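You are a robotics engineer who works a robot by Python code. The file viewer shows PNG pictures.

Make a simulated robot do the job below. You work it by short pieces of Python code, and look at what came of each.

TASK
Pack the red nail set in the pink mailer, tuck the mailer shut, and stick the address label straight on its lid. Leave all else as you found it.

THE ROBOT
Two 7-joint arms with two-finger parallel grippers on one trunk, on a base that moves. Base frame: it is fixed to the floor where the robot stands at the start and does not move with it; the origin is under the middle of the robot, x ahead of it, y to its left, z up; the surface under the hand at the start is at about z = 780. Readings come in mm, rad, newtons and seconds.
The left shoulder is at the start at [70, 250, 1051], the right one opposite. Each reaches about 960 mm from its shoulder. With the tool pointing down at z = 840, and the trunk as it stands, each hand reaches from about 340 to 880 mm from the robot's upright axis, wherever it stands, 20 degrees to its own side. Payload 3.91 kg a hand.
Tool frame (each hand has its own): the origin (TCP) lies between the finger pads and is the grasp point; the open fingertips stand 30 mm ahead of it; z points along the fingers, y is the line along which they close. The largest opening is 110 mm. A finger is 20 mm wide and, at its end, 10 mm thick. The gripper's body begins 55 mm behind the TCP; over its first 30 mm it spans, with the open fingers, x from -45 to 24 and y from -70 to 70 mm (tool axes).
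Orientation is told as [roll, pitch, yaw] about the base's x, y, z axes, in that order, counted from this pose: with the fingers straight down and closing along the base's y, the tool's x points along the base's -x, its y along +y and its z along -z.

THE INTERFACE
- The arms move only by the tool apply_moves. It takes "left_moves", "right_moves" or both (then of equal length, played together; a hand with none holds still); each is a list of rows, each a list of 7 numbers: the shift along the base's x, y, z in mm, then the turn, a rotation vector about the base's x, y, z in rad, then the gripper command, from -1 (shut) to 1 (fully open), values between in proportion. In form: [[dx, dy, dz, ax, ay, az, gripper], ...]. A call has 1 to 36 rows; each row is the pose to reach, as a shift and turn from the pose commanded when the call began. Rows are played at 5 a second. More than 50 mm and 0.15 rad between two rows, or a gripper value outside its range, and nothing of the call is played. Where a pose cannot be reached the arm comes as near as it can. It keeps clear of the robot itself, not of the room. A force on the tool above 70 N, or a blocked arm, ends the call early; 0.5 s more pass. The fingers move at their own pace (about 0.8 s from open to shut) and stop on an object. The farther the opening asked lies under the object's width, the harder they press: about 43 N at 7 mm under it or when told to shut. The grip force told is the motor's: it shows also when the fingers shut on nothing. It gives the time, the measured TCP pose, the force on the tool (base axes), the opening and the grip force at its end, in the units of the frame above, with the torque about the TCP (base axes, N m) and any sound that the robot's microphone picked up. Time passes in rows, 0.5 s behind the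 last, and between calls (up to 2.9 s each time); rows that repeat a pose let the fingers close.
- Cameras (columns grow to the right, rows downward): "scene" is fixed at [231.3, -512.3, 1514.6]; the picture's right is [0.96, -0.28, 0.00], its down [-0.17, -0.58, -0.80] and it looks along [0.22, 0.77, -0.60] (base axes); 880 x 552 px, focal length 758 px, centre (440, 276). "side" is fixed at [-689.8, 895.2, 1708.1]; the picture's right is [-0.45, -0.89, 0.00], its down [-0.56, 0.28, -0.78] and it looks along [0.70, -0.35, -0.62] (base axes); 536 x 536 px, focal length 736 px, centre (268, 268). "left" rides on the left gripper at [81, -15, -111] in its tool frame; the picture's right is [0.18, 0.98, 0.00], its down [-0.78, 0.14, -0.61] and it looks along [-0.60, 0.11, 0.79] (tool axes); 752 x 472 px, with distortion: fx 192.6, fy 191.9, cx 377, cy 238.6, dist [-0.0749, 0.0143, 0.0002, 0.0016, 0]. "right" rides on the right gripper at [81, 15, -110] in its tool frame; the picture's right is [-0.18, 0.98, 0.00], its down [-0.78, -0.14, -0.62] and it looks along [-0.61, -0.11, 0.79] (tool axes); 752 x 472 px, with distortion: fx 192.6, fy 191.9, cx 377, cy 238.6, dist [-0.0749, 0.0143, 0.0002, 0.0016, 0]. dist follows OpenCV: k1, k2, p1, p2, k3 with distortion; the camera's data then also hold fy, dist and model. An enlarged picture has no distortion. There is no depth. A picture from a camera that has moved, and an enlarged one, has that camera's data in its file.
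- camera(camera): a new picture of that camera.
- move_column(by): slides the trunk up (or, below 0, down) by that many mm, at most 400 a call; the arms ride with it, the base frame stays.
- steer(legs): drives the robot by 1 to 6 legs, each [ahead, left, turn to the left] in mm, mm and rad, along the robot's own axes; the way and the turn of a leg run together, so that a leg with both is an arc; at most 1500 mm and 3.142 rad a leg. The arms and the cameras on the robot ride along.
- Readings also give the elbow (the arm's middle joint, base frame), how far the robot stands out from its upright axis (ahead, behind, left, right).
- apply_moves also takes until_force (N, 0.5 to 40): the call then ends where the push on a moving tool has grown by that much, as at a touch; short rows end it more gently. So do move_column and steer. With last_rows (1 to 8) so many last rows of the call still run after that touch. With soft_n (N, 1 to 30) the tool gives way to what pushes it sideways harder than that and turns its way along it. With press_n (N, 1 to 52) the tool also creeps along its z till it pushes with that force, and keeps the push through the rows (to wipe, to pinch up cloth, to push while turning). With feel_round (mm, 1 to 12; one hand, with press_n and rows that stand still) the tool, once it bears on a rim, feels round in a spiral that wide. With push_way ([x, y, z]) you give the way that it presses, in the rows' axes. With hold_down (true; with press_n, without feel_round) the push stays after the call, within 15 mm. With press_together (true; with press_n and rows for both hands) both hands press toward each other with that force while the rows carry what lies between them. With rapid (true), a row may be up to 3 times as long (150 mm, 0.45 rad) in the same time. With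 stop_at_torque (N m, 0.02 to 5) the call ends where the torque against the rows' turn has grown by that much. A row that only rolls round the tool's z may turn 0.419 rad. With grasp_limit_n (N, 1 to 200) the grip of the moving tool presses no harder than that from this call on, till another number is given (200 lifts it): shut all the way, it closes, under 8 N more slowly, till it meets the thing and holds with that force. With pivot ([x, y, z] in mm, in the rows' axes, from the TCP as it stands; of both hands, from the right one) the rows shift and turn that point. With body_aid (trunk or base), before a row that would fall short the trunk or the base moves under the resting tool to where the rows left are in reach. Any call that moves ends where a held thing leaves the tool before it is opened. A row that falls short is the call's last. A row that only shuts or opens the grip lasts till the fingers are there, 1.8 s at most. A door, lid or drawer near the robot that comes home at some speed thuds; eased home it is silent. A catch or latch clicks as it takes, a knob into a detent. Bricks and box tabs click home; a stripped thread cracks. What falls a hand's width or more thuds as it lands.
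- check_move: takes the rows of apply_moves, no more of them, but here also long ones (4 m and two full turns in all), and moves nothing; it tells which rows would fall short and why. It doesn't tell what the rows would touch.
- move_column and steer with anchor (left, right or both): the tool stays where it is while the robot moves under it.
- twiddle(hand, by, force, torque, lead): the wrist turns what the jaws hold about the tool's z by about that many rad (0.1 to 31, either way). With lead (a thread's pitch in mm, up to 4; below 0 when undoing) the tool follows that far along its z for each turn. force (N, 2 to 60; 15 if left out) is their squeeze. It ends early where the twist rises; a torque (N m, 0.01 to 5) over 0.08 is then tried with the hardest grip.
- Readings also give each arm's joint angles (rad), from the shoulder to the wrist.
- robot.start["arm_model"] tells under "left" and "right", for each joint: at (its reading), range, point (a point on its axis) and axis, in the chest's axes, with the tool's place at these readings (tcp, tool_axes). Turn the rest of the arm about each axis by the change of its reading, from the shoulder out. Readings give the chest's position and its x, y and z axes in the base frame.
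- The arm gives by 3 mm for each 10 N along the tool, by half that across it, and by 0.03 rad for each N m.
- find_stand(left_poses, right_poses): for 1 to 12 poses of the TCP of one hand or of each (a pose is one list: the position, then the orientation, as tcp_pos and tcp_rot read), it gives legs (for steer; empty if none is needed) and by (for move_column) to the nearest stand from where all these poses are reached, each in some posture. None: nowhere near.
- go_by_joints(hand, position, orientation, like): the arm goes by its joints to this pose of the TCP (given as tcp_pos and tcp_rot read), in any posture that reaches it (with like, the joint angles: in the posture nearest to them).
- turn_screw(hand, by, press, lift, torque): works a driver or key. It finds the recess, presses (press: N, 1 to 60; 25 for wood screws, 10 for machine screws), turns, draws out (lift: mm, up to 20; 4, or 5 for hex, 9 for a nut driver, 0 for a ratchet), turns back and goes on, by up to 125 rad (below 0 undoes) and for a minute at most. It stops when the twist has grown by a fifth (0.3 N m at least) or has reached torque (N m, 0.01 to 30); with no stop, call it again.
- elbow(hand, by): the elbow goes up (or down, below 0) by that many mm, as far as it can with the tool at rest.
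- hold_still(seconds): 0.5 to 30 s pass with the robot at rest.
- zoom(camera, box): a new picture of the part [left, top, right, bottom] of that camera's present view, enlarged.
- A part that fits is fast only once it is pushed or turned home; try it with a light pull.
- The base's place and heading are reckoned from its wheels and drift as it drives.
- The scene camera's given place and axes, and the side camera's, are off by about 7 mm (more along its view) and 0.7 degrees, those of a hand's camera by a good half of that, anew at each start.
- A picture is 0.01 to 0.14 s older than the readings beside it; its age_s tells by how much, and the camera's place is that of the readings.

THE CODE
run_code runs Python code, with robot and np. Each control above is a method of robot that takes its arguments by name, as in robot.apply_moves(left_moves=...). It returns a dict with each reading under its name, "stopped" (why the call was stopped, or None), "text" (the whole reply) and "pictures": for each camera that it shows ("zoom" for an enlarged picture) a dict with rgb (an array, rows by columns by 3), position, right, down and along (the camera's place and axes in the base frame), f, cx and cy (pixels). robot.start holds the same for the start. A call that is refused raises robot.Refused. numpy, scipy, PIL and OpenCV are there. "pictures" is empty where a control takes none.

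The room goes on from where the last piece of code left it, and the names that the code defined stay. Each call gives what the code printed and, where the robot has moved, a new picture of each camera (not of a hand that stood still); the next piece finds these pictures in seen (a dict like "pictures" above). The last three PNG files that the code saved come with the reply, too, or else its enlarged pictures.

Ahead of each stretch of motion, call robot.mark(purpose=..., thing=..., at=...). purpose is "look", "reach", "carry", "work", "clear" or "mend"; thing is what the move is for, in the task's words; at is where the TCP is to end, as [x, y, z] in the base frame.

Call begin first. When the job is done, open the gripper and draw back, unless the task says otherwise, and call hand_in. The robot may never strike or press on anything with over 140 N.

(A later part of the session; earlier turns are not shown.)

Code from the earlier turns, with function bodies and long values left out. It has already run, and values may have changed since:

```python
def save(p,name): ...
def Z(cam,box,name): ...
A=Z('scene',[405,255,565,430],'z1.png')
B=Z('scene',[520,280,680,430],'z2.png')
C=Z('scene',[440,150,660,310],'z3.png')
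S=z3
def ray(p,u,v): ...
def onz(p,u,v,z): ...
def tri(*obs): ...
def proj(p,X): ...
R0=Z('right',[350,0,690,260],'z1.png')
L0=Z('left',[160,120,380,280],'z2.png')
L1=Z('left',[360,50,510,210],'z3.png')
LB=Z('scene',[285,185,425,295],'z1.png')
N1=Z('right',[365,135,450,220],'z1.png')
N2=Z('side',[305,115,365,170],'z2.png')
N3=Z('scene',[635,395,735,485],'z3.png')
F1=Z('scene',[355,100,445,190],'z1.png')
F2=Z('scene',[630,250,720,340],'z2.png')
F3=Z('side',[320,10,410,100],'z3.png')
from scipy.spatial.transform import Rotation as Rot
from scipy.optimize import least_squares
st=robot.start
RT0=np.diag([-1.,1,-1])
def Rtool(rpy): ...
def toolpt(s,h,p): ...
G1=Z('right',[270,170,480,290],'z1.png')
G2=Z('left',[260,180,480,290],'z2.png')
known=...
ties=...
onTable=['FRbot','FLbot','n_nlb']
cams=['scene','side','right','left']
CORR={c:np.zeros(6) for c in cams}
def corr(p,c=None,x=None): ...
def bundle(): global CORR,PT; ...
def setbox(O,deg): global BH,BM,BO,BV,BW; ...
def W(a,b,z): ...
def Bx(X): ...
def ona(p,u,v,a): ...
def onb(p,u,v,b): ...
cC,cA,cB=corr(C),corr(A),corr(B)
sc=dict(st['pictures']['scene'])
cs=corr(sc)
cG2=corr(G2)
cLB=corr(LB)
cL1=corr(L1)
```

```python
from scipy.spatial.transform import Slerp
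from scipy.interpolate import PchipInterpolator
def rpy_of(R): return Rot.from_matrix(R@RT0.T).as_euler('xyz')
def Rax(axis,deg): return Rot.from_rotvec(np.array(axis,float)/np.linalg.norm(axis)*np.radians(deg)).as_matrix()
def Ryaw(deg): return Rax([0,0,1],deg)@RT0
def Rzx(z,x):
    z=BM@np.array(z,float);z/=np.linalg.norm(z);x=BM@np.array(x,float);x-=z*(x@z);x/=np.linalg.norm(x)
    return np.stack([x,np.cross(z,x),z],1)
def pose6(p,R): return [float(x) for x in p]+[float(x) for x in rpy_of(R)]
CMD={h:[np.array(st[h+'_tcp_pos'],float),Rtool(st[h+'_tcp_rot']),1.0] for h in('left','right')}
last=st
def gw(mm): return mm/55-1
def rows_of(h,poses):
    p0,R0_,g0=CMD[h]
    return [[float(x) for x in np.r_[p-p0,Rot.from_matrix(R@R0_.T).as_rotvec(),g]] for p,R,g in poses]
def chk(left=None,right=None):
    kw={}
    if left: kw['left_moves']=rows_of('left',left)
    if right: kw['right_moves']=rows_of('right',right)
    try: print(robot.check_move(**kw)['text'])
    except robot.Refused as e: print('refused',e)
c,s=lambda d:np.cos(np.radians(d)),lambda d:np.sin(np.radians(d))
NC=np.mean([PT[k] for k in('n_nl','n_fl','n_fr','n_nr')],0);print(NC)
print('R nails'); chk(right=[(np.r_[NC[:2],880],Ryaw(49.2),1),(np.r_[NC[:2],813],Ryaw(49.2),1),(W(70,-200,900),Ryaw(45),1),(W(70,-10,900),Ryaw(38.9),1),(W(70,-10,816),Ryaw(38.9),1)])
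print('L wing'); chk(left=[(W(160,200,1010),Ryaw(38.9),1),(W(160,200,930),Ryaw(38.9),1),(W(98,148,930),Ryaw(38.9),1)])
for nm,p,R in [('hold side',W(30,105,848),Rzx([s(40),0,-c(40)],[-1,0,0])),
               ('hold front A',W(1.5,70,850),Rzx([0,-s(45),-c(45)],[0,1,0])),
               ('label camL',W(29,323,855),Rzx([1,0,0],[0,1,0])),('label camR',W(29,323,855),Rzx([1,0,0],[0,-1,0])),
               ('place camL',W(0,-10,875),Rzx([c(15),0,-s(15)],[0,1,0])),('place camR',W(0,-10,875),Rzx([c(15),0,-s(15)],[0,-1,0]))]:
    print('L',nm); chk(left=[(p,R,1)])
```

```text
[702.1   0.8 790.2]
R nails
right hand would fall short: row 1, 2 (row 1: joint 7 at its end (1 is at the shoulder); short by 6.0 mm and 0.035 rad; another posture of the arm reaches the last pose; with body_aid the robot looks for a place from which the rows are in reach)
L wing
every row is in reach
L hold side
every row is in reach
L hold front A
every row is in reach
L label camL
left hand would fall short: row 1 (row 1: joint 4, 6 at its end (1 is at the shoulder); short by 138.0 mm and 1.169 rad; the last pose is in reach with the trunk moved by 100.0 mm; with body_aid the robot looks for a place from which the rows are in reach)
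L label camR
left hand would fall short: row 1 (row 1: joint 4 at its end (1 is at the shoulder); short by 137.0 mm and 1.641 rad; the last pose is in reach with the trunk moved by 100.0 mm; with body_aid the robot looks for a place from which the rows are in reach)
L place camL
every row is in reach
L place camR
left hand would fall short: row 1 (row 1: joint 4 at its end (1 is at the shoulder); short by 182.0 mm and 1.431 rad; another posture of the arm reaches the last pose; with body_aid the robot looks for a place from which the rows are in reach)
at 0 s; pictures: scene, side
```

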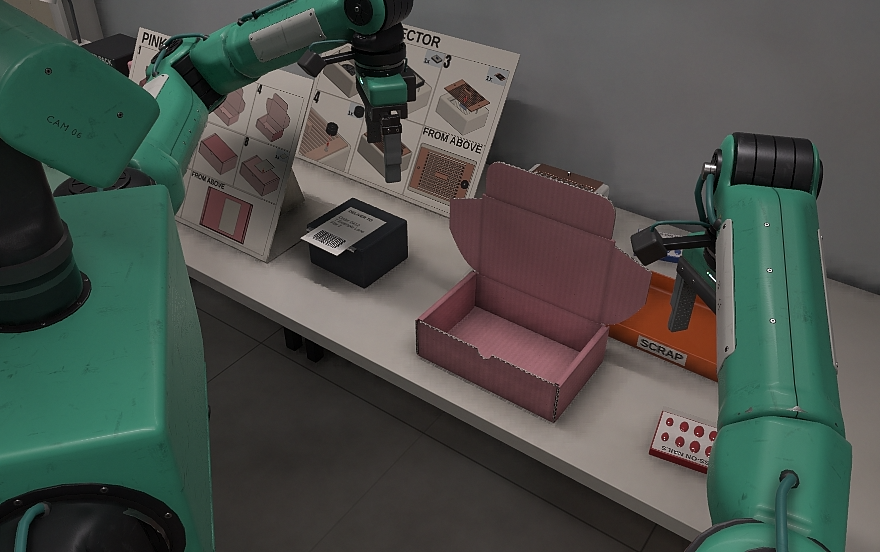

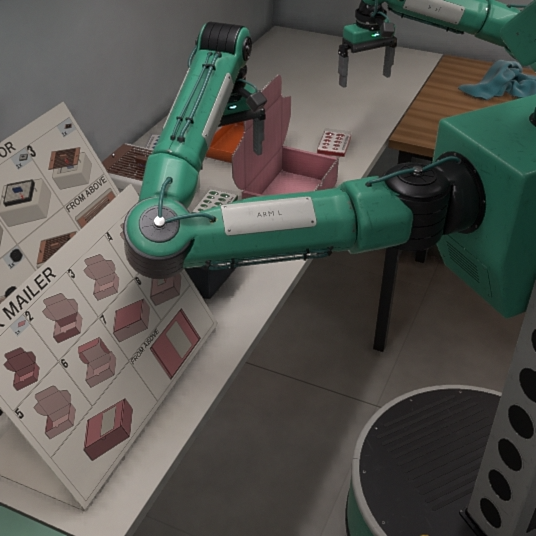

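```python
def Ryl(yaw,lean):
    # lean>0: fingers point away from the camera side
    return Ryaw(yaw)@Rax([0,1,0],-lean)
print(Ryl(0,20)[:,2])
for yaw,lean in [(46,0),(49.2,10),(49.2,20),(49.2,-10)]:
    print(yaw,lean); chk(right=[(np.r_[NC[:2],880],Ryl(yaw,lean),1),(np.r_[NC[:2],813],Ryl(yaw,lean),1),(W(70,-200,900),Ryl(45,lean),1),(W(70,-10,900),Ryl(38.9,lean),1),(W(70,-10,816),Ryl(38.9,lean),1)])
def tuckpose(g,b=-20,cam=1,r=57,lid=0):
    cr=np.array([138-135*s(lid),b,844+135*c(lid)]);t=g+lid
    d=np.array([-s(t),0,c(t)])
    return (W(*(cr+r*d)),Rzx(-d,[0,cam,0]),-0.9)
print('tuck'); chk(right=[tuckpose(g) for g in (0,30,60,90,105,115)])
print('R wing'); chk(right=[(W(160,-200,1010),Ryaw(38.9),1),(W(160,-200,930),Ryaw(38.9),1),(W(98,-148,930),Ryaw(38.9),1)])
def FK(h,q,state=None):
    state=state or last
    m=st['arm_model'][h];T=np.eye(4);pts=[]
    for i in range(7):
        p=np.array(m['point'][i]);pts.append(T[:3,:3]@p+T[:3,3])
        R=Rot.from_rotvec(np.array(m['axis'][i])*(q[i]-m['at'][i])).as_matrix()
        M=np.eye(4);M[:3,:3]=R;M[:3,3]=p-R@p;T=T@M
    Cp=np.array(state['chest position']);Ca=np.array(state['chest axes']).T
    return Cp+Ca@(T[:3,:3]@np.array(m['tcp'])+T[:3,3]),Ca@T[:3,:3]@np.array(m['tool_axes']).T,[Cp+Ca@p for p in pts]
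print(FK('right',st['right_joint angles'])[0],FK('left',st['left_joint angles'])[0])
```

```text
[ 0.3  0.  -0.9]
46 0
every row is in reach
49.2 10
every row is in reach
49.2 20
every row is in reach
49.2 -10
right hand would fall short: row 1, 2, 3 (row 1: joint 7 at its end (1 is at the shoulder); short by 14.0 mm and 0.087 rad; another posture of the arm reaches the last pose; with body_aid the robot looks for a place from which the rows are in reach)
tuck
right hand would fall short: row 4, 5, 6 (row 4: joint 5 at its end (1 is at the shoulder); short by 14.0 mm and 0.262 rad; another posture of the arm reaches the last pose; with body_aid the robot looks for a place from which the rows are in reach)
R wing
right hand would fall short: row 1, 2 (row 1: joint 7 at its end (1 is at the shoulder); short by 13.0 mm and 0.052 rad; another posture of the arm reaches the last pose; with body_aid the robot looks for a place from which the rows are in reach)
[ 643.1  -41.2 1001.3] [ 404.3  416.5 1035. ]
at 0 s; pictures: scene, side
```

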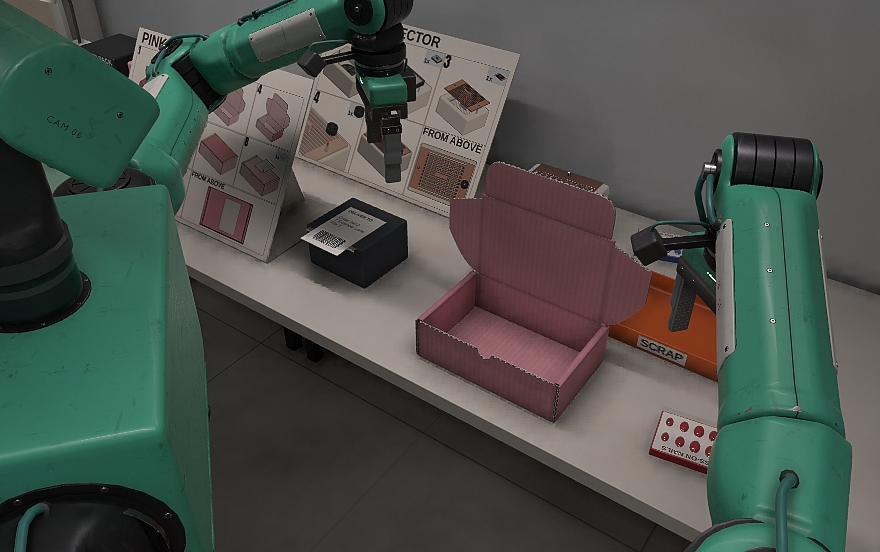

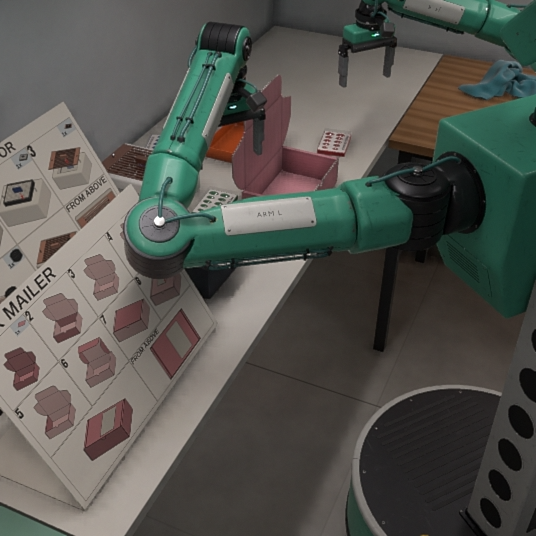

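```python
def path(h,wps,step=38,astep=0.13,n=None,ease=True):
    P=[CMD[h][0]]+[np.array(w[0],float) for w in wps];Rs=[CMD[h][1]]+[w[1] for w in wps];G=[CMD[h][2]]+[w[2] for w in wps]
    t=[0]
    for i in range(1,len(P)):
        t.append(t[-1]+max(np.linalg.norm(P[i]-P[i-1])/step,Rot.from_matrix(Rs[i]@Rs[i-1].T).magnitude()/astep,0.3))
    t=np.array(t);T=t[-1]
    fp=PchipInterpolator(t,np.array(P)@BM);sl=Slerp(t,Rot.from_matrix(np.array(Rs)))
    N=n or int(np.ceil(T+(1 if ease else 0)))
    while True:
        w=np.ones(N)
        if ease and N>2: w[0]=.55;w[-1]=.45
        tt=np.minimum(np.cumsum(w)/w.sum()*T,T)
        out=[(BM@fp(x),sl(x).as_matrix(),float(np.interp(x,t,G))) for x in tt]
        q=[tuple(CMD[h])]+out
        ok=all(np.linalg.norm(b[0]-a[0])<49 and Rot.from_matrix(b[1]@a[1].T).magnitude()<0.148 for a,b in zip(q,q[1:]))
        if ok: return out
        N+=1
def show(r,hs=('left','right')):
    print('t',r['time_s'],'stopped:',r['stopped'])
    for h in hs:
        print(' ',h,'box',Bx(r[h+'_tcp_pos']),'cmd',Bx(CMD[h][0]),'rot err %.1f'%np.degrees(Rot.from_matrix(Rtool(r[h+'_tcp_rot'])@CMD[h][1].T).magnitude()),'F(box)',np.array(r[h+'_contact_force'])@BM,'M',r[h+'_moment'],'w',r[h+'_grip_width'],'gf',r[h+'_gripper_force'],'q',r[h+'_joint angles'])
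    for k in r:
        if k not in st and k!='text': print('  ',k,r[k])
def play(left=None,right=None,**kw):
    global last
    d={h:list(p) for h,p in(('left',left),('right',right)) if p}
    n=max(len(p) for p in d.values())
    for h in d:
        d[h]+= [d[h][-1]]*(n-len(d[h])); kw[h+'_moves']=rows_of(h,d[h])
    r=robot.apply_moves(**kw);last=r
    for h in d:
        CMD[h]=list(d[h][-1])
        if r['stopped'] or 'press_n' in kw or 'soft_n' in kw: sync(h,r)
    show(r,tuple(d));return r
def sync(h,r=None):
    r=r or last
    CMD[h][0]=np.array(r[h+'_tcp_pos'],float);CMD[h][1]=Rtool(r[h+'_tcp_rot'])
def both(lw,rw,**kw):
    l=path('left',lw,**kw);r=path('right',rw,**kw);n=max(len(l),len(r))
    return path('left',lw,n=n,**kw),path('right',rw,n=n,**kw)
def at(P,R,off): return np.array(P,float)-R@np.array(off,float)
def mark(purpose,thing,p): robot.mark(purpose=purpose,thing=thing,at=[round(float(x),1) for x in p])
def ZC(cam,box,name):
    p=Z(cam,box,name);p['cam']=cam;return corr(p)
Rg=Ryl(49.0,10)
Pg=at(np.r_[NC[:2],785.5],Rg,[0,0,30])
mark('reach','red nail set',Pg)
r=play(right=path('right',[(Pg+[0,0,45],Rg,1)]))
H1=ZC('right',[270,140,490,290],'z1.png')
H2=ZC('side',[295,85,385,175],'z2.png')
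```

```text
t 2.7 stopped: None
  right box [  59.1 -270.1  861.1] cmd [  60.6 -271.1  860. ] rot err 0.3 F(box) [-0.5 -0.1 -0.7] M [0.01, 0.01, -0.03] w 109.9 gf 0.1 q [1.504, 0.26, -1.463, 1.286, -1.693, 1.463, -2.972]
   right joints allow a turn about the tool's z of [6.109, 0.0]
at 3 s; pictures: scene, right, side, z1.png, z2.png
```

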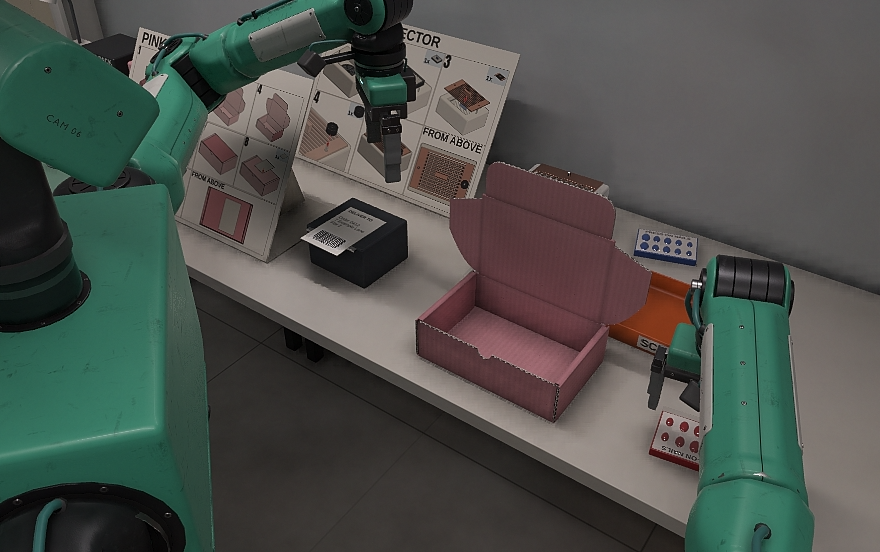

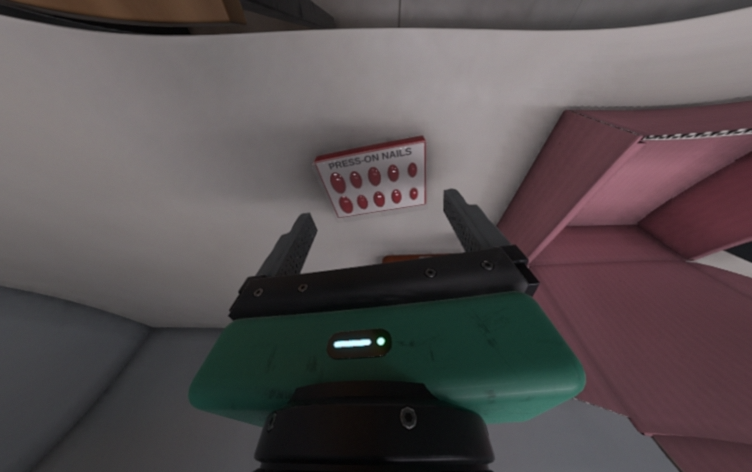

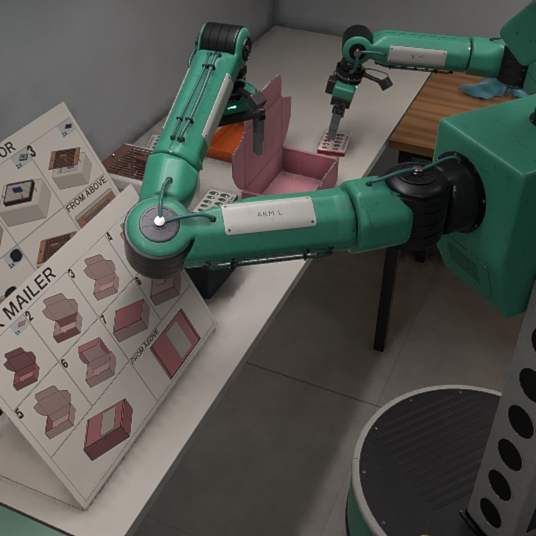

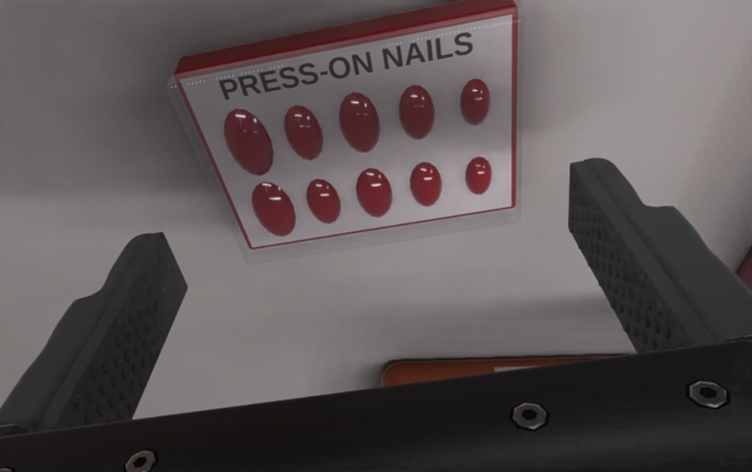

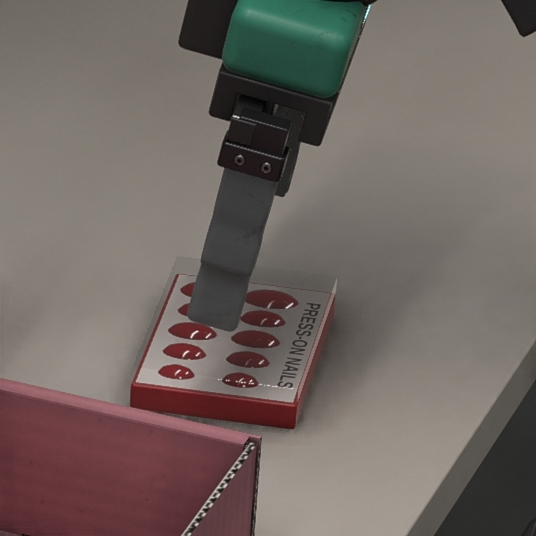

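```python
Rm=Rtool(last['right_tcp_rot']);Pm=np.array(last['right_tcp_pos'])
for n,uv in [('n_nl',(516,7)),('n_fl',(515,207)),('n_fr',(250,248)),('n_nr',(174,74))]:
    X=onz(H1,*uv,790.3);print(n,X,PT[n],'tool',(X-Pm)@Rm, tri((H1,*uv),*[(corr(p),u,v) for p,u,v in ties[n]]))
```

```text
n_nl [639.8   9.2 790.3] [641.2   7.2 791.2] tool [40.2 51.3 64.6] (array([640.6,   7.5, 791.8]), [1.3, 0.8, 0.4, 0.7])
n_fl [685.2  61.8 790.3] [687.6  59.4 789.8] tool [-28.2  51.8  76.8] (array([686.4,  59.8, 790.8]), [2.0, 1.2, 0.6, 1.2])
n_fr [759.5  -4.2 790.3] [762.7  -5.7 789.7] tool [-27.5 -47.5  77. ] (array([760.9,  -4.9, 790.6]), [1.5, 1.4, 0.3])
n_nr [714.1 -56.  790.3] [717.  -57.5 790.2] tool [ 40.4 -47.4  64.8] (array([715.2, -56.6, 791.1]), [1.5, 1.6, 0.2])
at 3 s; pictures: none, as the robot has not moved
```

```python
Rg=Ryl(48.5,10)
Pg=Pg+1.0*BW-0.5*BV+[0,0,-0.5]
mark('reach','red nail set',Pg)
p=path('right',[(Pg,Rg,1)],step=20)
r=play(right=p+[(Pg,Rg,1),(Pg,Rg,-1)],grasp_limit_n=20)
```

```text
t 5.0 stopped: None
  right box [  55.6 -269.   815.9] cmd [  60.1 -270.1  814.5] rot err 0.2 F(box) [-0.   0.4 -0.2] M [0.02, -0.02, -0.02] w 99.0 gf 16.7 q [1.449, 0.265, -1.494, 1.293, -1.731, 1.405, -2.96]
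   left_mean force [-0.12, 0.06, -0.08]
   right_mean force [-0.13, -0.11, 0.05]
   right joints allow a turn about the tool's z of [6.109, 0.0]
at 5 s; pictures: scene, right, side
```

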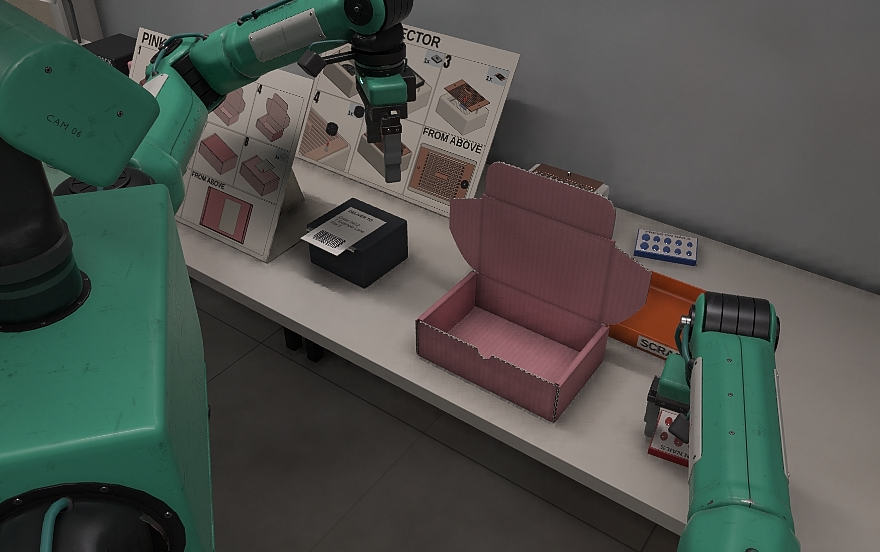

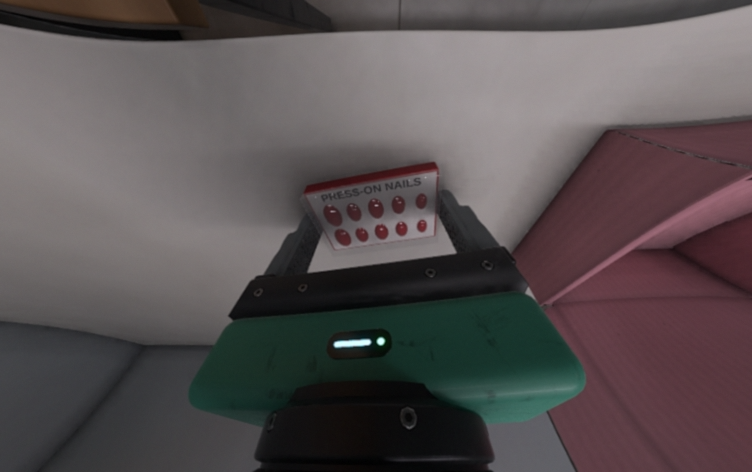

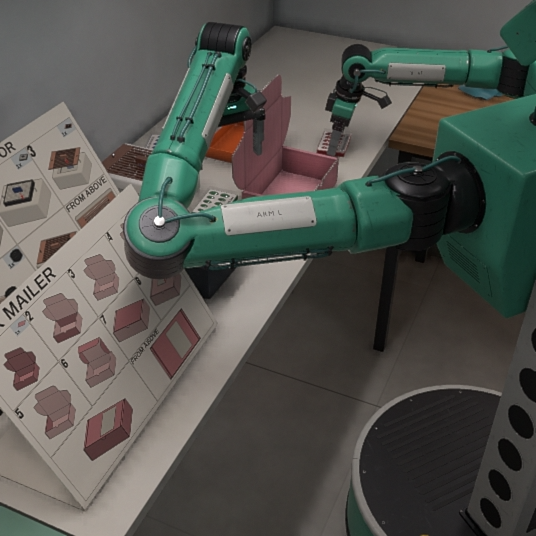

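```python
K1=ZC('scene',[120,10,540,270],'z1.png')
K2=ZC('side',[0,80,260,340],'z2.png')
sd=dict(st['pictures']['side']);sd['cam']='side';cd=corr(sd)
print('mailer card top right',Bx(tri((cs,312,82),(cd,130,187))[0]),tri((cs,312,82),(cd,130,187))[1])
print('bottom right',Bx(onz(cd,216,328,780)),'bottom left',Bx(onz(cd,86,509,780)))
print('collector card top right',Bx(tri((cs,521,54),(cd,65,102))[0]),tri((cs,521,54),(cd,65,102))[1])
print('left elbow',Bx(last['left_elbow']))
```

```text
mailer card top right [ 181.6  443.8 1038.9] [0.5, 0.5]
bottom right [ 27.4 449.4 780. ] bottom left [ 22.7 858.3 780. ]
collector card top right [ 467.6  235.5 1041.8] [1.2, 1.2]
left elbow [  44.5  572.  1059.1]
at 5 s; pictures: z1.png, z2.png
```

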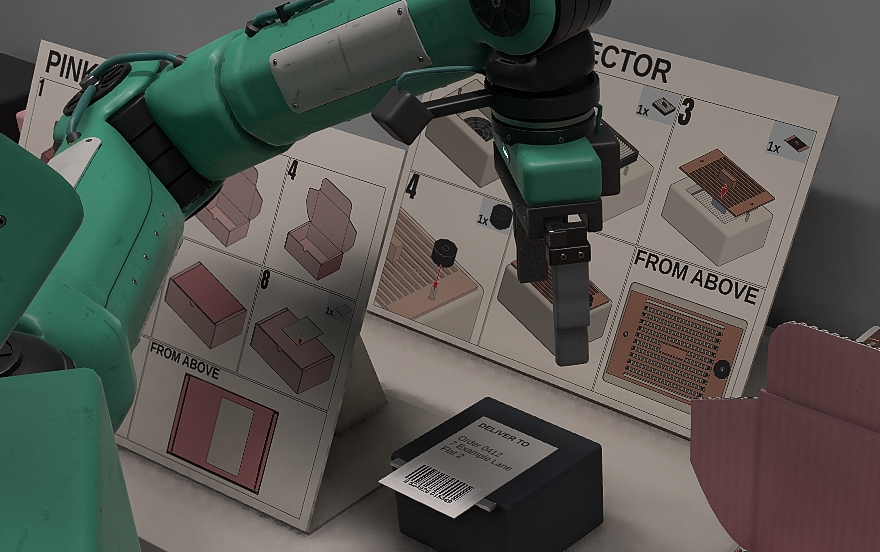

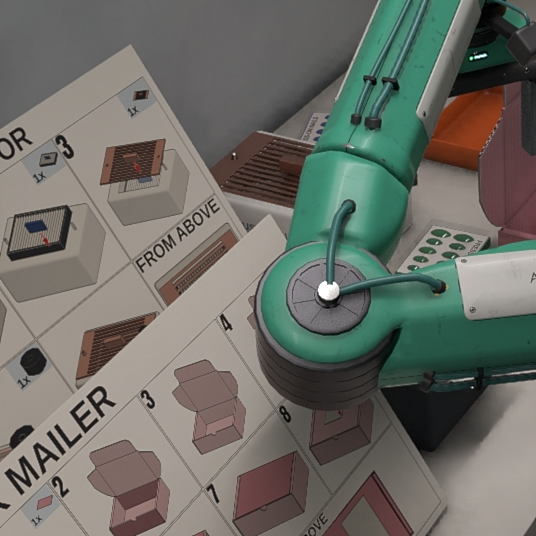

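```python
def FKJ(h,q,dz=0,state=None):
    state=state or last
    m=st['arm_model'][h];T=np.eye(4);pts=[];ax=[]
    for i in range(7):
        p=np.array(m['point'][i]);a=np.array(m['axis'][i]);pts.append(T[:3,:3]@p+T[:3,3]);ax.append(T[:3,:3]@a)
        R=Rot.from_rotvec(a*(q[i]-m['at'][i])).as_matrix()
        M=np.eye(4);M[:3,:3]=R;M[:3,3]=p-R@p;T=T@M
    Cp=np.array(state['chest position'])+[0,0,dz];Ca=np.array(state['chest axes']).T
    P=Cp+Ca@(T[:3,:3]@np.array(m['tcp'])+T[:3,3]);R=Ca@T[:3,:3]@np.array(m['tool_axes']).T
    pts=[Cp+Ca@p for p in pts];ax=[Ca@a for a in ax]
    J=np.array([np.r_[np.cross(a,P-p)/300,a] for a,p in zip(ax,pts)]).T
    return P,R,pts,J
def sim(h,poses,dz=0,q=None,verbose=True):
    q=np.array(last[h+'_joint angles'] if q is None else q,float);rg=np.array(st['arm_model'][h]['range'])
    mid=rg.mean(1);half=(rg[:,1]-rg[:,0])/2
    for tp in poses:
        P0,R0_,_,_=FKJ(h,q,dz);rv=Rot.from_matrix(tp[1]@R0_.T).as_rotvec()
        n=int(max(np.linalg.norm(tp[0]-P0)/10,np.linalg.norm(rv)/.04))+2
        for k in range(1,n+1):
            Pt=P0+(tp[0]-P0)*k/n;Rt=Rot.from_rotvec(rv*k/n).as_matrix()@R0_
            for it in range(3):
                P,R,pts,J=FKJ(h,q,dz);e=np.r_[(Pt-P)/300,Rot.from_matrix(Rt@R.T).as_rotvec()]
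                Ji=J.T@np.linalg.inv(J@J.T+1e-4*np.eye(6))
                dq=Ji@e-(np.eye(7)-Ji@J)@(0.02*((q-mid)/half)**9)
                q=np.clip(q+np.clip(dq,-.15,.15),rg[:,0],rg[:,1])
        P,R,pts,J=FKJ(h,q,dz)
        if verbose: print('  tcp',Bx(tp[0]),'err %.0f %.1f'%(np.linalg.norm(P-tp[0]),np.degrees(Rot.from_matrix(tp[1]@R.T).magnitude())),'q',q.round(2).tolist(),'elbow',Bx(pts[3]),'wrist',Bx(pts[5]))
    return q
print(last['right_elbow'],last['chest position'])
def tuckpose(g,b=0,yaw=0,r=27,lid=0,gap=5):
    cr=np.array([138-135*s(lid),b,844+135*c(lid)]);t=g+lid
    d=np.array([-s(t),0,c(t)])
    R=Rzx(-d*c(yaw)+np.array([0,s(yaw),0]),[0,1,0])
    return (at(W(*(cr+r*d)),R,[0,0,30]),R,gw(gap))
for dz in (0,100):
    print('dz',dz,'left')
    sim('left',[(W(160,197,928),Ryaw(38.9)),(W(98,148,928),Ryaw(38.9)),(W(30,105,848),Rzx([s(40),0,-c(40)],[-1,0,0]))],dz)
    sim('left',[(W(98,148,928),Ryaw(38.9)),(W(1.5,90,850),Rzx([0,-s(45),-c(45)],[0,1,0])),(W(0,200,900),Rzx([1,0,-1],[0,1,0])),(W(29,323,855),Rzx([1,0,0],[0,1,0]))],dz)
    print('right')
    sim('right',[(W(62,-12,820),Ryl(38.9,10)),(W(160,-197,928),Ryaw(30))]+[tuckpose(g,yaw=35) for g in(0,45,90,105,120)],dz)
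```

```text
[457.3, -335.6, 1002.1] [4.5, 1.4, 1051.3]
dz 0 left
  tcp [160. 197. 928.] err 0 0.0 q [1.47, 1.33, -1.27, 2.0, 1.63, -1.76, 1.35] elbow [  61.   546.7 1045.9] wrist [ 159.9  197.  1118. ]
  tcp [ 98. 148. 928.] err 0 0.0 q [1.5, 1.22, -1.3, 2.12, 1.66, -1.76, 1.58] elbow [  82.7  511.2 1046.3] wrist [  97.9  148.  1118. ]
  tcp [ 30. 105. 848.] err 0 0.0 q [1.43, 0.95, -1.65, 2.49, 0.8, -1.94, 2.14] elbow [ 119.9  408.  1016. ] wrist [-92.2 105.1 993.5]
  tcp [ 98. 148. 928.] err 0 0.0 q [1.5, 1.22, -1.29, 2.12, 1.66, -1.76, 1.58] elbow [  82.8  511.  1045.5] wrist [  97.9  148.  1118. ]
  tcp [  1.5  90.  850. ] err 0 0.0 q [1.21, 1.46, -1.45, 2.46, 1.23, -0.68, 0.19] elbow [  25.1  591.1 1031.9] wrist [  1.4 224.4 984.3]
  tcp [ -0. 200. 900.] err 90 15.1 q [1.41, 1.24, -1.51, 2.51, 0.8, -2.01, 0.49] elbow [  79.   516.7 1029.1] wrist [ -40.3  166.  1023.9]
  tcp [ 29. 323. 855.] err 47 7.5 q [0.94, 1.53, -2.12, 2.51, -0.91, -2.01, 0.47] elbow [  -1.8  616.9 1022.8] wrist [-126.8  337.3  814.3]
right
  tcp [ 62. -12. 820.] err 0 0.0 q [1.48, -0.1, -1.58, 1.39, -1.79, 1.43, -2.31] elbow [-238.  -268.7 1015.6] wrist [  29.  -12. 1007.]
  tcp [ 160. -197.  928.] err 0 0.0 q [1.66, -0.27, -1.52, 0.48, -1.56, 1.66, -2.9] elbow [-209.  -207.3 1085.5] wrist [ 160.  -197.  1117.9]
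  tcp [ 138.   -17.2 1030.6] err 0 0.0 q [1.69, -0.26, -1.31, 0.71, -1.09, 1.6, -1.2] elbow [-212.5 -211.8 1101.6] wrist [ 137.9 -126.1 1186.1]
  tcp [ 101.5  -17.2 1015.5] err 0 0.0 q [1.54, 0.14, -1.35, 1.53, -1.53, 0.84, -1.14] elbow [-295.1 -347.  1045.7] wrist [  -8.5 -126.1 1125.4]
  tcp [ 86.4 -17.2 979. ] err 0 0.0 q [1.14, 0.23, -1.27, 1.76, -2.41, 0.28, -1.13] elbow [-349.3 -353.2  894. ] wrist [ -69.1 -126.1  978.9]
  tcp [ 88.2 -17.2 965.7] err 0 0.0 q [1.0, 0.2, -1.22, 1.7, -2.53, 0.04, -1.32] elbow [-361.  -329.2  843.5] wrist [ -62.1 -126.1  925.3]
  tcp [ 93.3 -17.2 953.2] err 0 0.0 q [0.95, 0.17, -1.25, 1.57, -2.55, -0.28, -1.5] elbow [-358.2 -311.8  826.3] wrist [ -41.4 -126.1  875.4]
dz 100 left
  tcp [160. 197. 928.] err 0 0.0 q [1.3, 1.34, -1.36, 2.01, 1.5, -1.55, 1.34] elbow [  56.   552.5 1126.5] wrist [ 159.9  197.  1118. ]
  tcp [ 98. 148. 928.] err 0 0.0 q [1.31, 1.24, -1.37, 2.14, 1.48, -1.58, 1.57] elbow [  77.3  517.9 1117.3] wrist [  97.9  148.  1118. ]
  tcp [ 30. 105. 848.] err 0 0.0 q [1.16, 0.93, -1.7, 2.39, 0.49, -1.85, 2.14] elbow [ 105.9  413.5 1046.9] wrist [-92.2 105.1 993.5]
  tcp [ 98. 148. 928.] err 0 0.0 q [1.31, 1.24, -1.37, 2.14, 1.48, -1.58, 1.57] elbow [  77.3  518.  1117.5] wrist [  97.9  148.  1118. ]
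  tcp [  1.5  90.  850. ] err 0 0.0 q [1.04, 1.39, -1.59, 2.36, 0.87, -0.5, 0.31] elbow [  37.6  573.2 1104. ] wrist [  1.4 224.4 984.3]
  tcp [ -0. 200. 900.] err 64 10.4 q [1.08, 1.19, -1.66, 2.51, 0.34, -1.96, 0.53] elbow [  73.9  510.2 1070.6] wrist [ -82.1  181.4 1001.1]
  tcp [ 29. 323. 855.] err 17 5.1 q [0.54, 1.33, -1.87, 2.41, -0.96, -2.01, 0.59] elbow [  13.8  584.7 1050. ] wrist [-161.8  323.1  855. ]
right
  tcp [ 62. -12. 820.] err 0 0.0 q [1.34, -0.12, -1.67, 1.33, -1.91, 1.32, -2.33] elbow [-243.  -258.4 1058.2] wrist [  29.  -12. 1007.]
  tcp [ 160. -197.  928.] err 0 0.0 q [1.51, -0.26, -1.55, 0.51, -1.63, 1.54, -2.89] elbow [-210.  -212.5 1130.5] wrist [ 160.  -197.  1117.9]
  tcp [ 138.   -17.2 1030.6] err 0 0.0 q [1.52, -0.23, -1.33, 0.8, -1.21, 1.51, -1.22] elbow [-215.3 -226.3 1136.3] wrist [ 137.9 -126.1 1186.1]
  tcp [ 101.5  -17.2 1015.5] err 0 0.0 q [1.36, 0.14, -1.37, 1.55, -1.68, 0.78, -1.18] elbow [-303.4 -343.6 1070.3] wrist [  -8.5 -126.1 1125.4]
  tcp [ 86.4 -17.2 979. ] err 0 0.0 q [0.98, 0.23, -1.31, 1.68, -2.37, 0.15, -1.34] elbow [-373.2 -333.7  936.7] wrist [ -69.1 -126.1  978.9]
  tcp [ 88.2 -17.2 965.7] err 0 0.0 q [0.92, 0.21, -1.34, 1.58, -2.43, -0.16, -1.5] elbow [-378.2 -319.2  915.5] wrist [ -62.1 -126.1  925.3]
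  tcp [ 93.3 -17.2 953.2] err 0 0.0 q [0.91, 0.16, -1.41, 1.42, -2.48, -0.5, -1.61] elbow [-364.9 -303.1  911. ] wrist [ -41.4 -126.1  875.4]
at 5 s; pictures: none, as the robot has not moved
```

```python
mark('carry','red nail set',W(62,-12,819))
r=robot.move_column(by=120,anchor='left');last=r
CMD['right'][0]=CMD['right'][0]+[0,0,120]
show(r);print(Bx(r['left_elbow']),r['chest position'])
```

```text
t 7.5 stopped: None
  left box [ 100.3  239.  1031.5] cmd [ 100.3  238.8 1031.9] rot err 0.2 F(box) [ 0.5 -0.3  0.4] M [0.01, -0.05, 0.01] w 109.9 gf 0.1 q [1.431, 1.497, -1.26, 2.224, 1.667, -1.712, 0.733]
  right box [  55.3 -269.2  936. ] cmd [  60.1 -270.1  934.5] rot err 0.3 F(box) [0.4 0.  0.3] M [0.02, 0.0, 0.04] w 98.9 gf 21.0 q [1.45, 0.267, -1.496, 1.293, -1.728, 1.407, -2.96]
[  17.   599.8 1168.2] [3.5, 2.6, 1170.9]
at 8 s; pictures: scene, right, side
```

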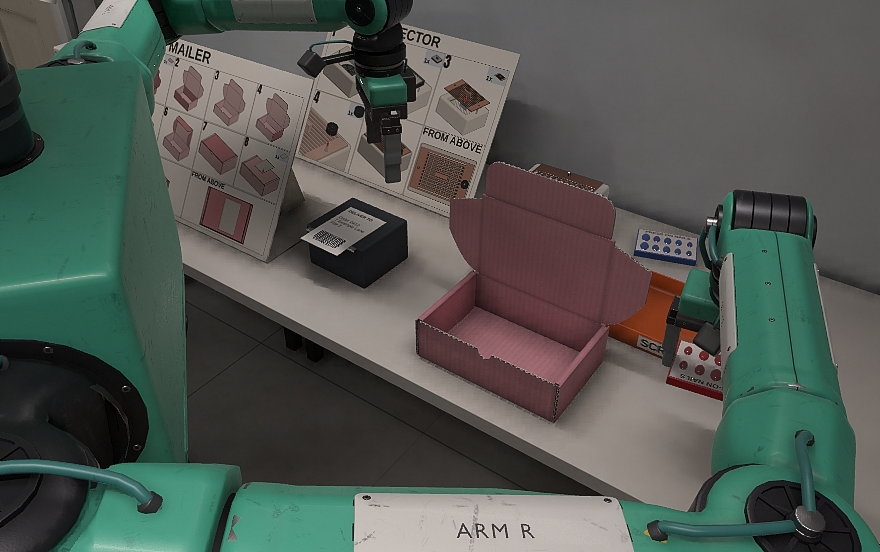

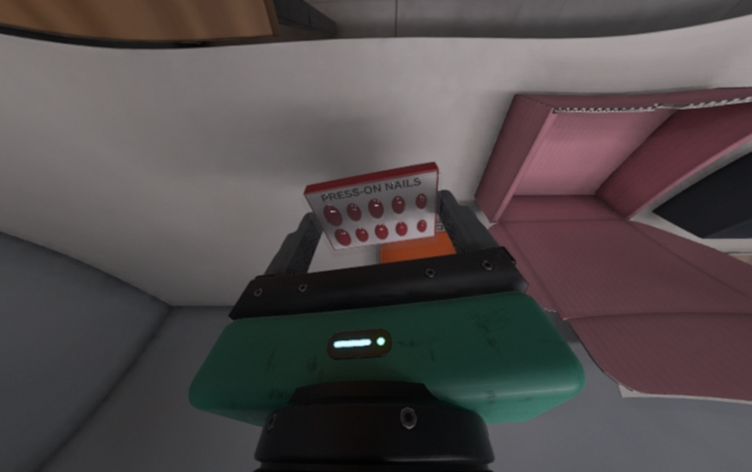

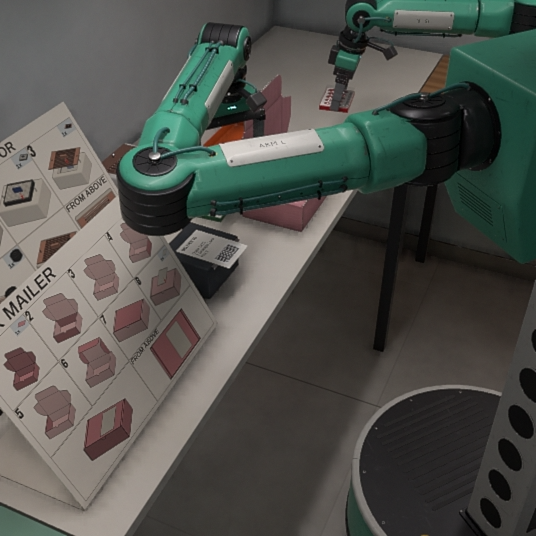

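```python
Rp=Ryl(38.9,10)
mark('carry','red nail set',W(62,-14,819))
l,rr=both([(W(158,213,1005),Ryaw(30),1),(W(160,209,918),Ryaw(38.9),1)],
          [(W(58,-140,915),Ryl(41,10),-1),(W(62,-22,893),Rp,-1),(W(62,-14,860),Rp,-1),(W(62,-14,823),Rp,-1)])
chk(l,rr)
r=play(l,rr)
print(Bx(r['left_elbow']))
```

```text
every row is in reach
t 10.7 stopped: None
  left box [157.5 210.6 920.2] cmd [160. 209. 918.] rot err 0.2 F(box) [-1.  -1.  -0.9] M [-0.03, -0.01, 0.0] w 109.9 gf 0.0 q [1.234, 1.377, -1.353, 2.037, 1.456, -1.496, 1.333]
  right box [ 57.4 -12.6 823.9] cmd [ 62. -14. 823.] rot err 0.3 F(box) [-1.   0.4 -0.8] M [0.02, -0.03, 0.02] w 98.9 gf 21.1 q [1.293, -0.096, -1.655, 1.353, -1.958, 1.332, -2.321]
   left joints allow a turn about the tool's z of [4.189, -1.571]
   right joints allow a turn about the tool's z of [4.712, -0.698]
[  48.   563.2 1139.4]
at 11 s; pictures: scene, right, left, side
```

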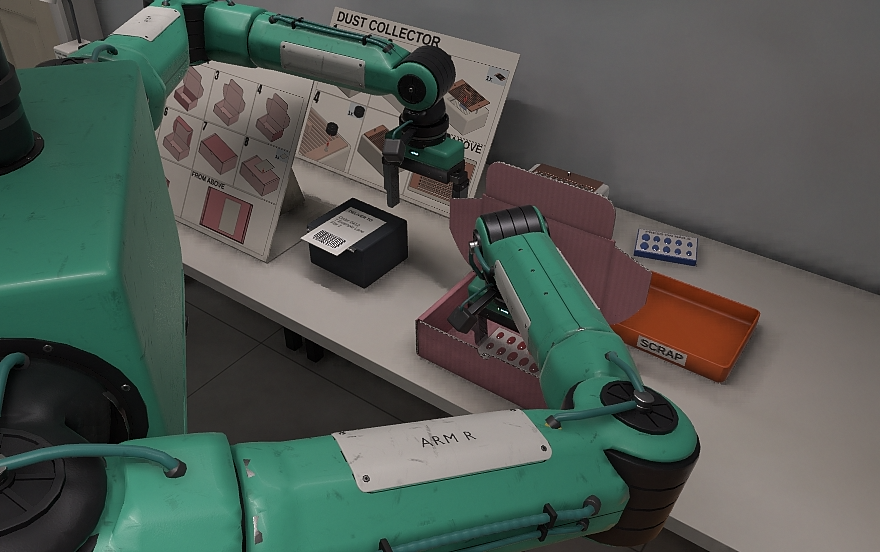

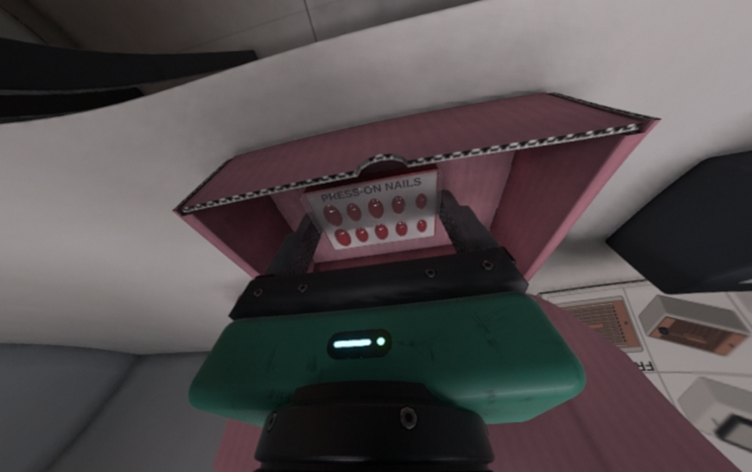

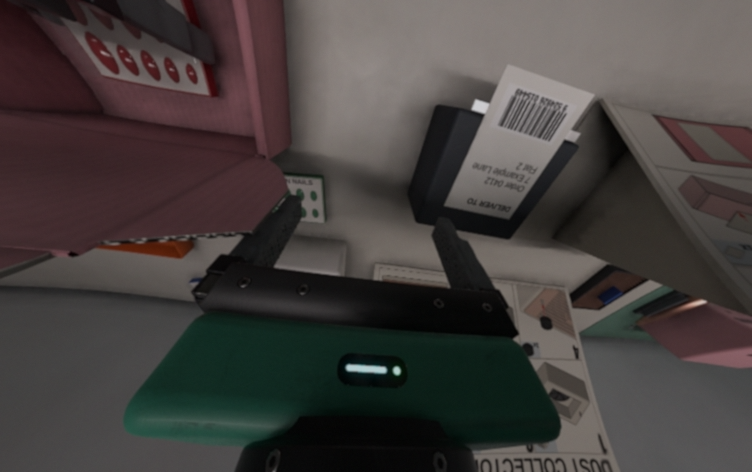

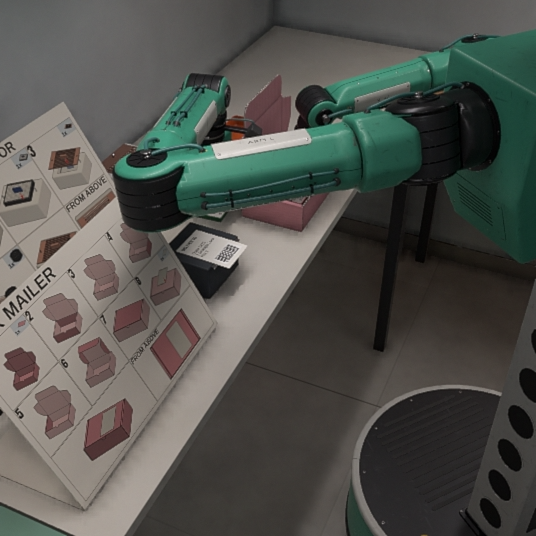

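```python
sync('left');sync('right')
LA=ZC('left',[400,40,640,250],'z3.png')
mark('carry','red nail set',W(57.5,-12.6,818))
r=play(right=[tuple(CMD['right'])]*3,press_n=6,push_way=[0,0,-1],hold_down=True)
print(r['text'][:300])
Rw=Ryaw(38.9)
def wingp(ca,cb,side=1,z=918,R=None): return (W(ca+10,side*(cb+71),z),Rw if R is None else R,1)
mark('work','left wing of the pink mailer',wingp(81,86)[0])
p=path('left',[wingp(140,138),wingp(124.4,136.1),wingp(109.3,129.2),wingp(98,120.5)],step=12)
r=play(left=p)
show(r,('right',))
a1=ZC('scene',[400,140,600,330],'z1.png')
a2=ZC('left',[0,40,380,320],'z2.png')
```

```text
t 11.7 stopped: None
  right box [ 56.7 -12.6 818.3] cmd [ 56.7 -12.6 818.3] rot err 0.0 F(box) [-2.7  0.4  3.9] M [-0.06, -0.04, -0.03] w 98.9 gf 20.7 q [1.288, -0.103, -1.663, 1.344, -1.965, 1.326, -2.321]
   left_mean force [0.28, -0.04, 0.31]
   right_mean force [-0.48, -0.3, 1.55]
   right_still pressing with 6
   right joints allow a turn about the tool's z of [4.712, -0.698]
time_s: 11.7
left_tcp_pos: [471.3, 432.5, 920.3]
left_tcp_rot: [0.0, -0.002, 0.678]
left_contact_force: [0.3, -0.7, -0.2]
left_mean force: [0.28, -0.04, 0.31]
left_moment: [-0.02, 0.01, 0.0]
left_grip_width: 109.9
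left_gripper_force: 0.1
left_joint angles: [1.234, 1.377, -1.353, 2.035, 1.456, -1.496
t 13.2 stopped: None
  left box [109.2 191.7 918.1] cmd [108.  191.5 918. ] rot err 0.2 F(box) [1.7 2.1 0.4] M [0.09, 0.0, 0.11] w 109.8 gf 0.0 q [1.213, 1.353, -1.351, 2.157, 1.431, -1.504, 1.484]
   right_still pressing with 6
   left joints allow a turn about the tool's z of [4.363, -1.396]
t 13.2 stopped: None
  right box [ 56.8 -12.7 818.3] cmd [ 56.7 -12.6 818.3] rot err 0.2 F(box) [-0.3 -1.5  5.1] M [-0.04, -0.04, -0.02] w 98.9 gf 20.8 q [1.288, -0.101, -1.663, 1.344, -1.963, 1.325, -2.323]
   right_still pressing with 6
   left joints allow a turn about the tool's z of [4.363, -1.396]
at 13 s; pictures: scene, right, left, side, z3.png, z1.png, z2.png
```

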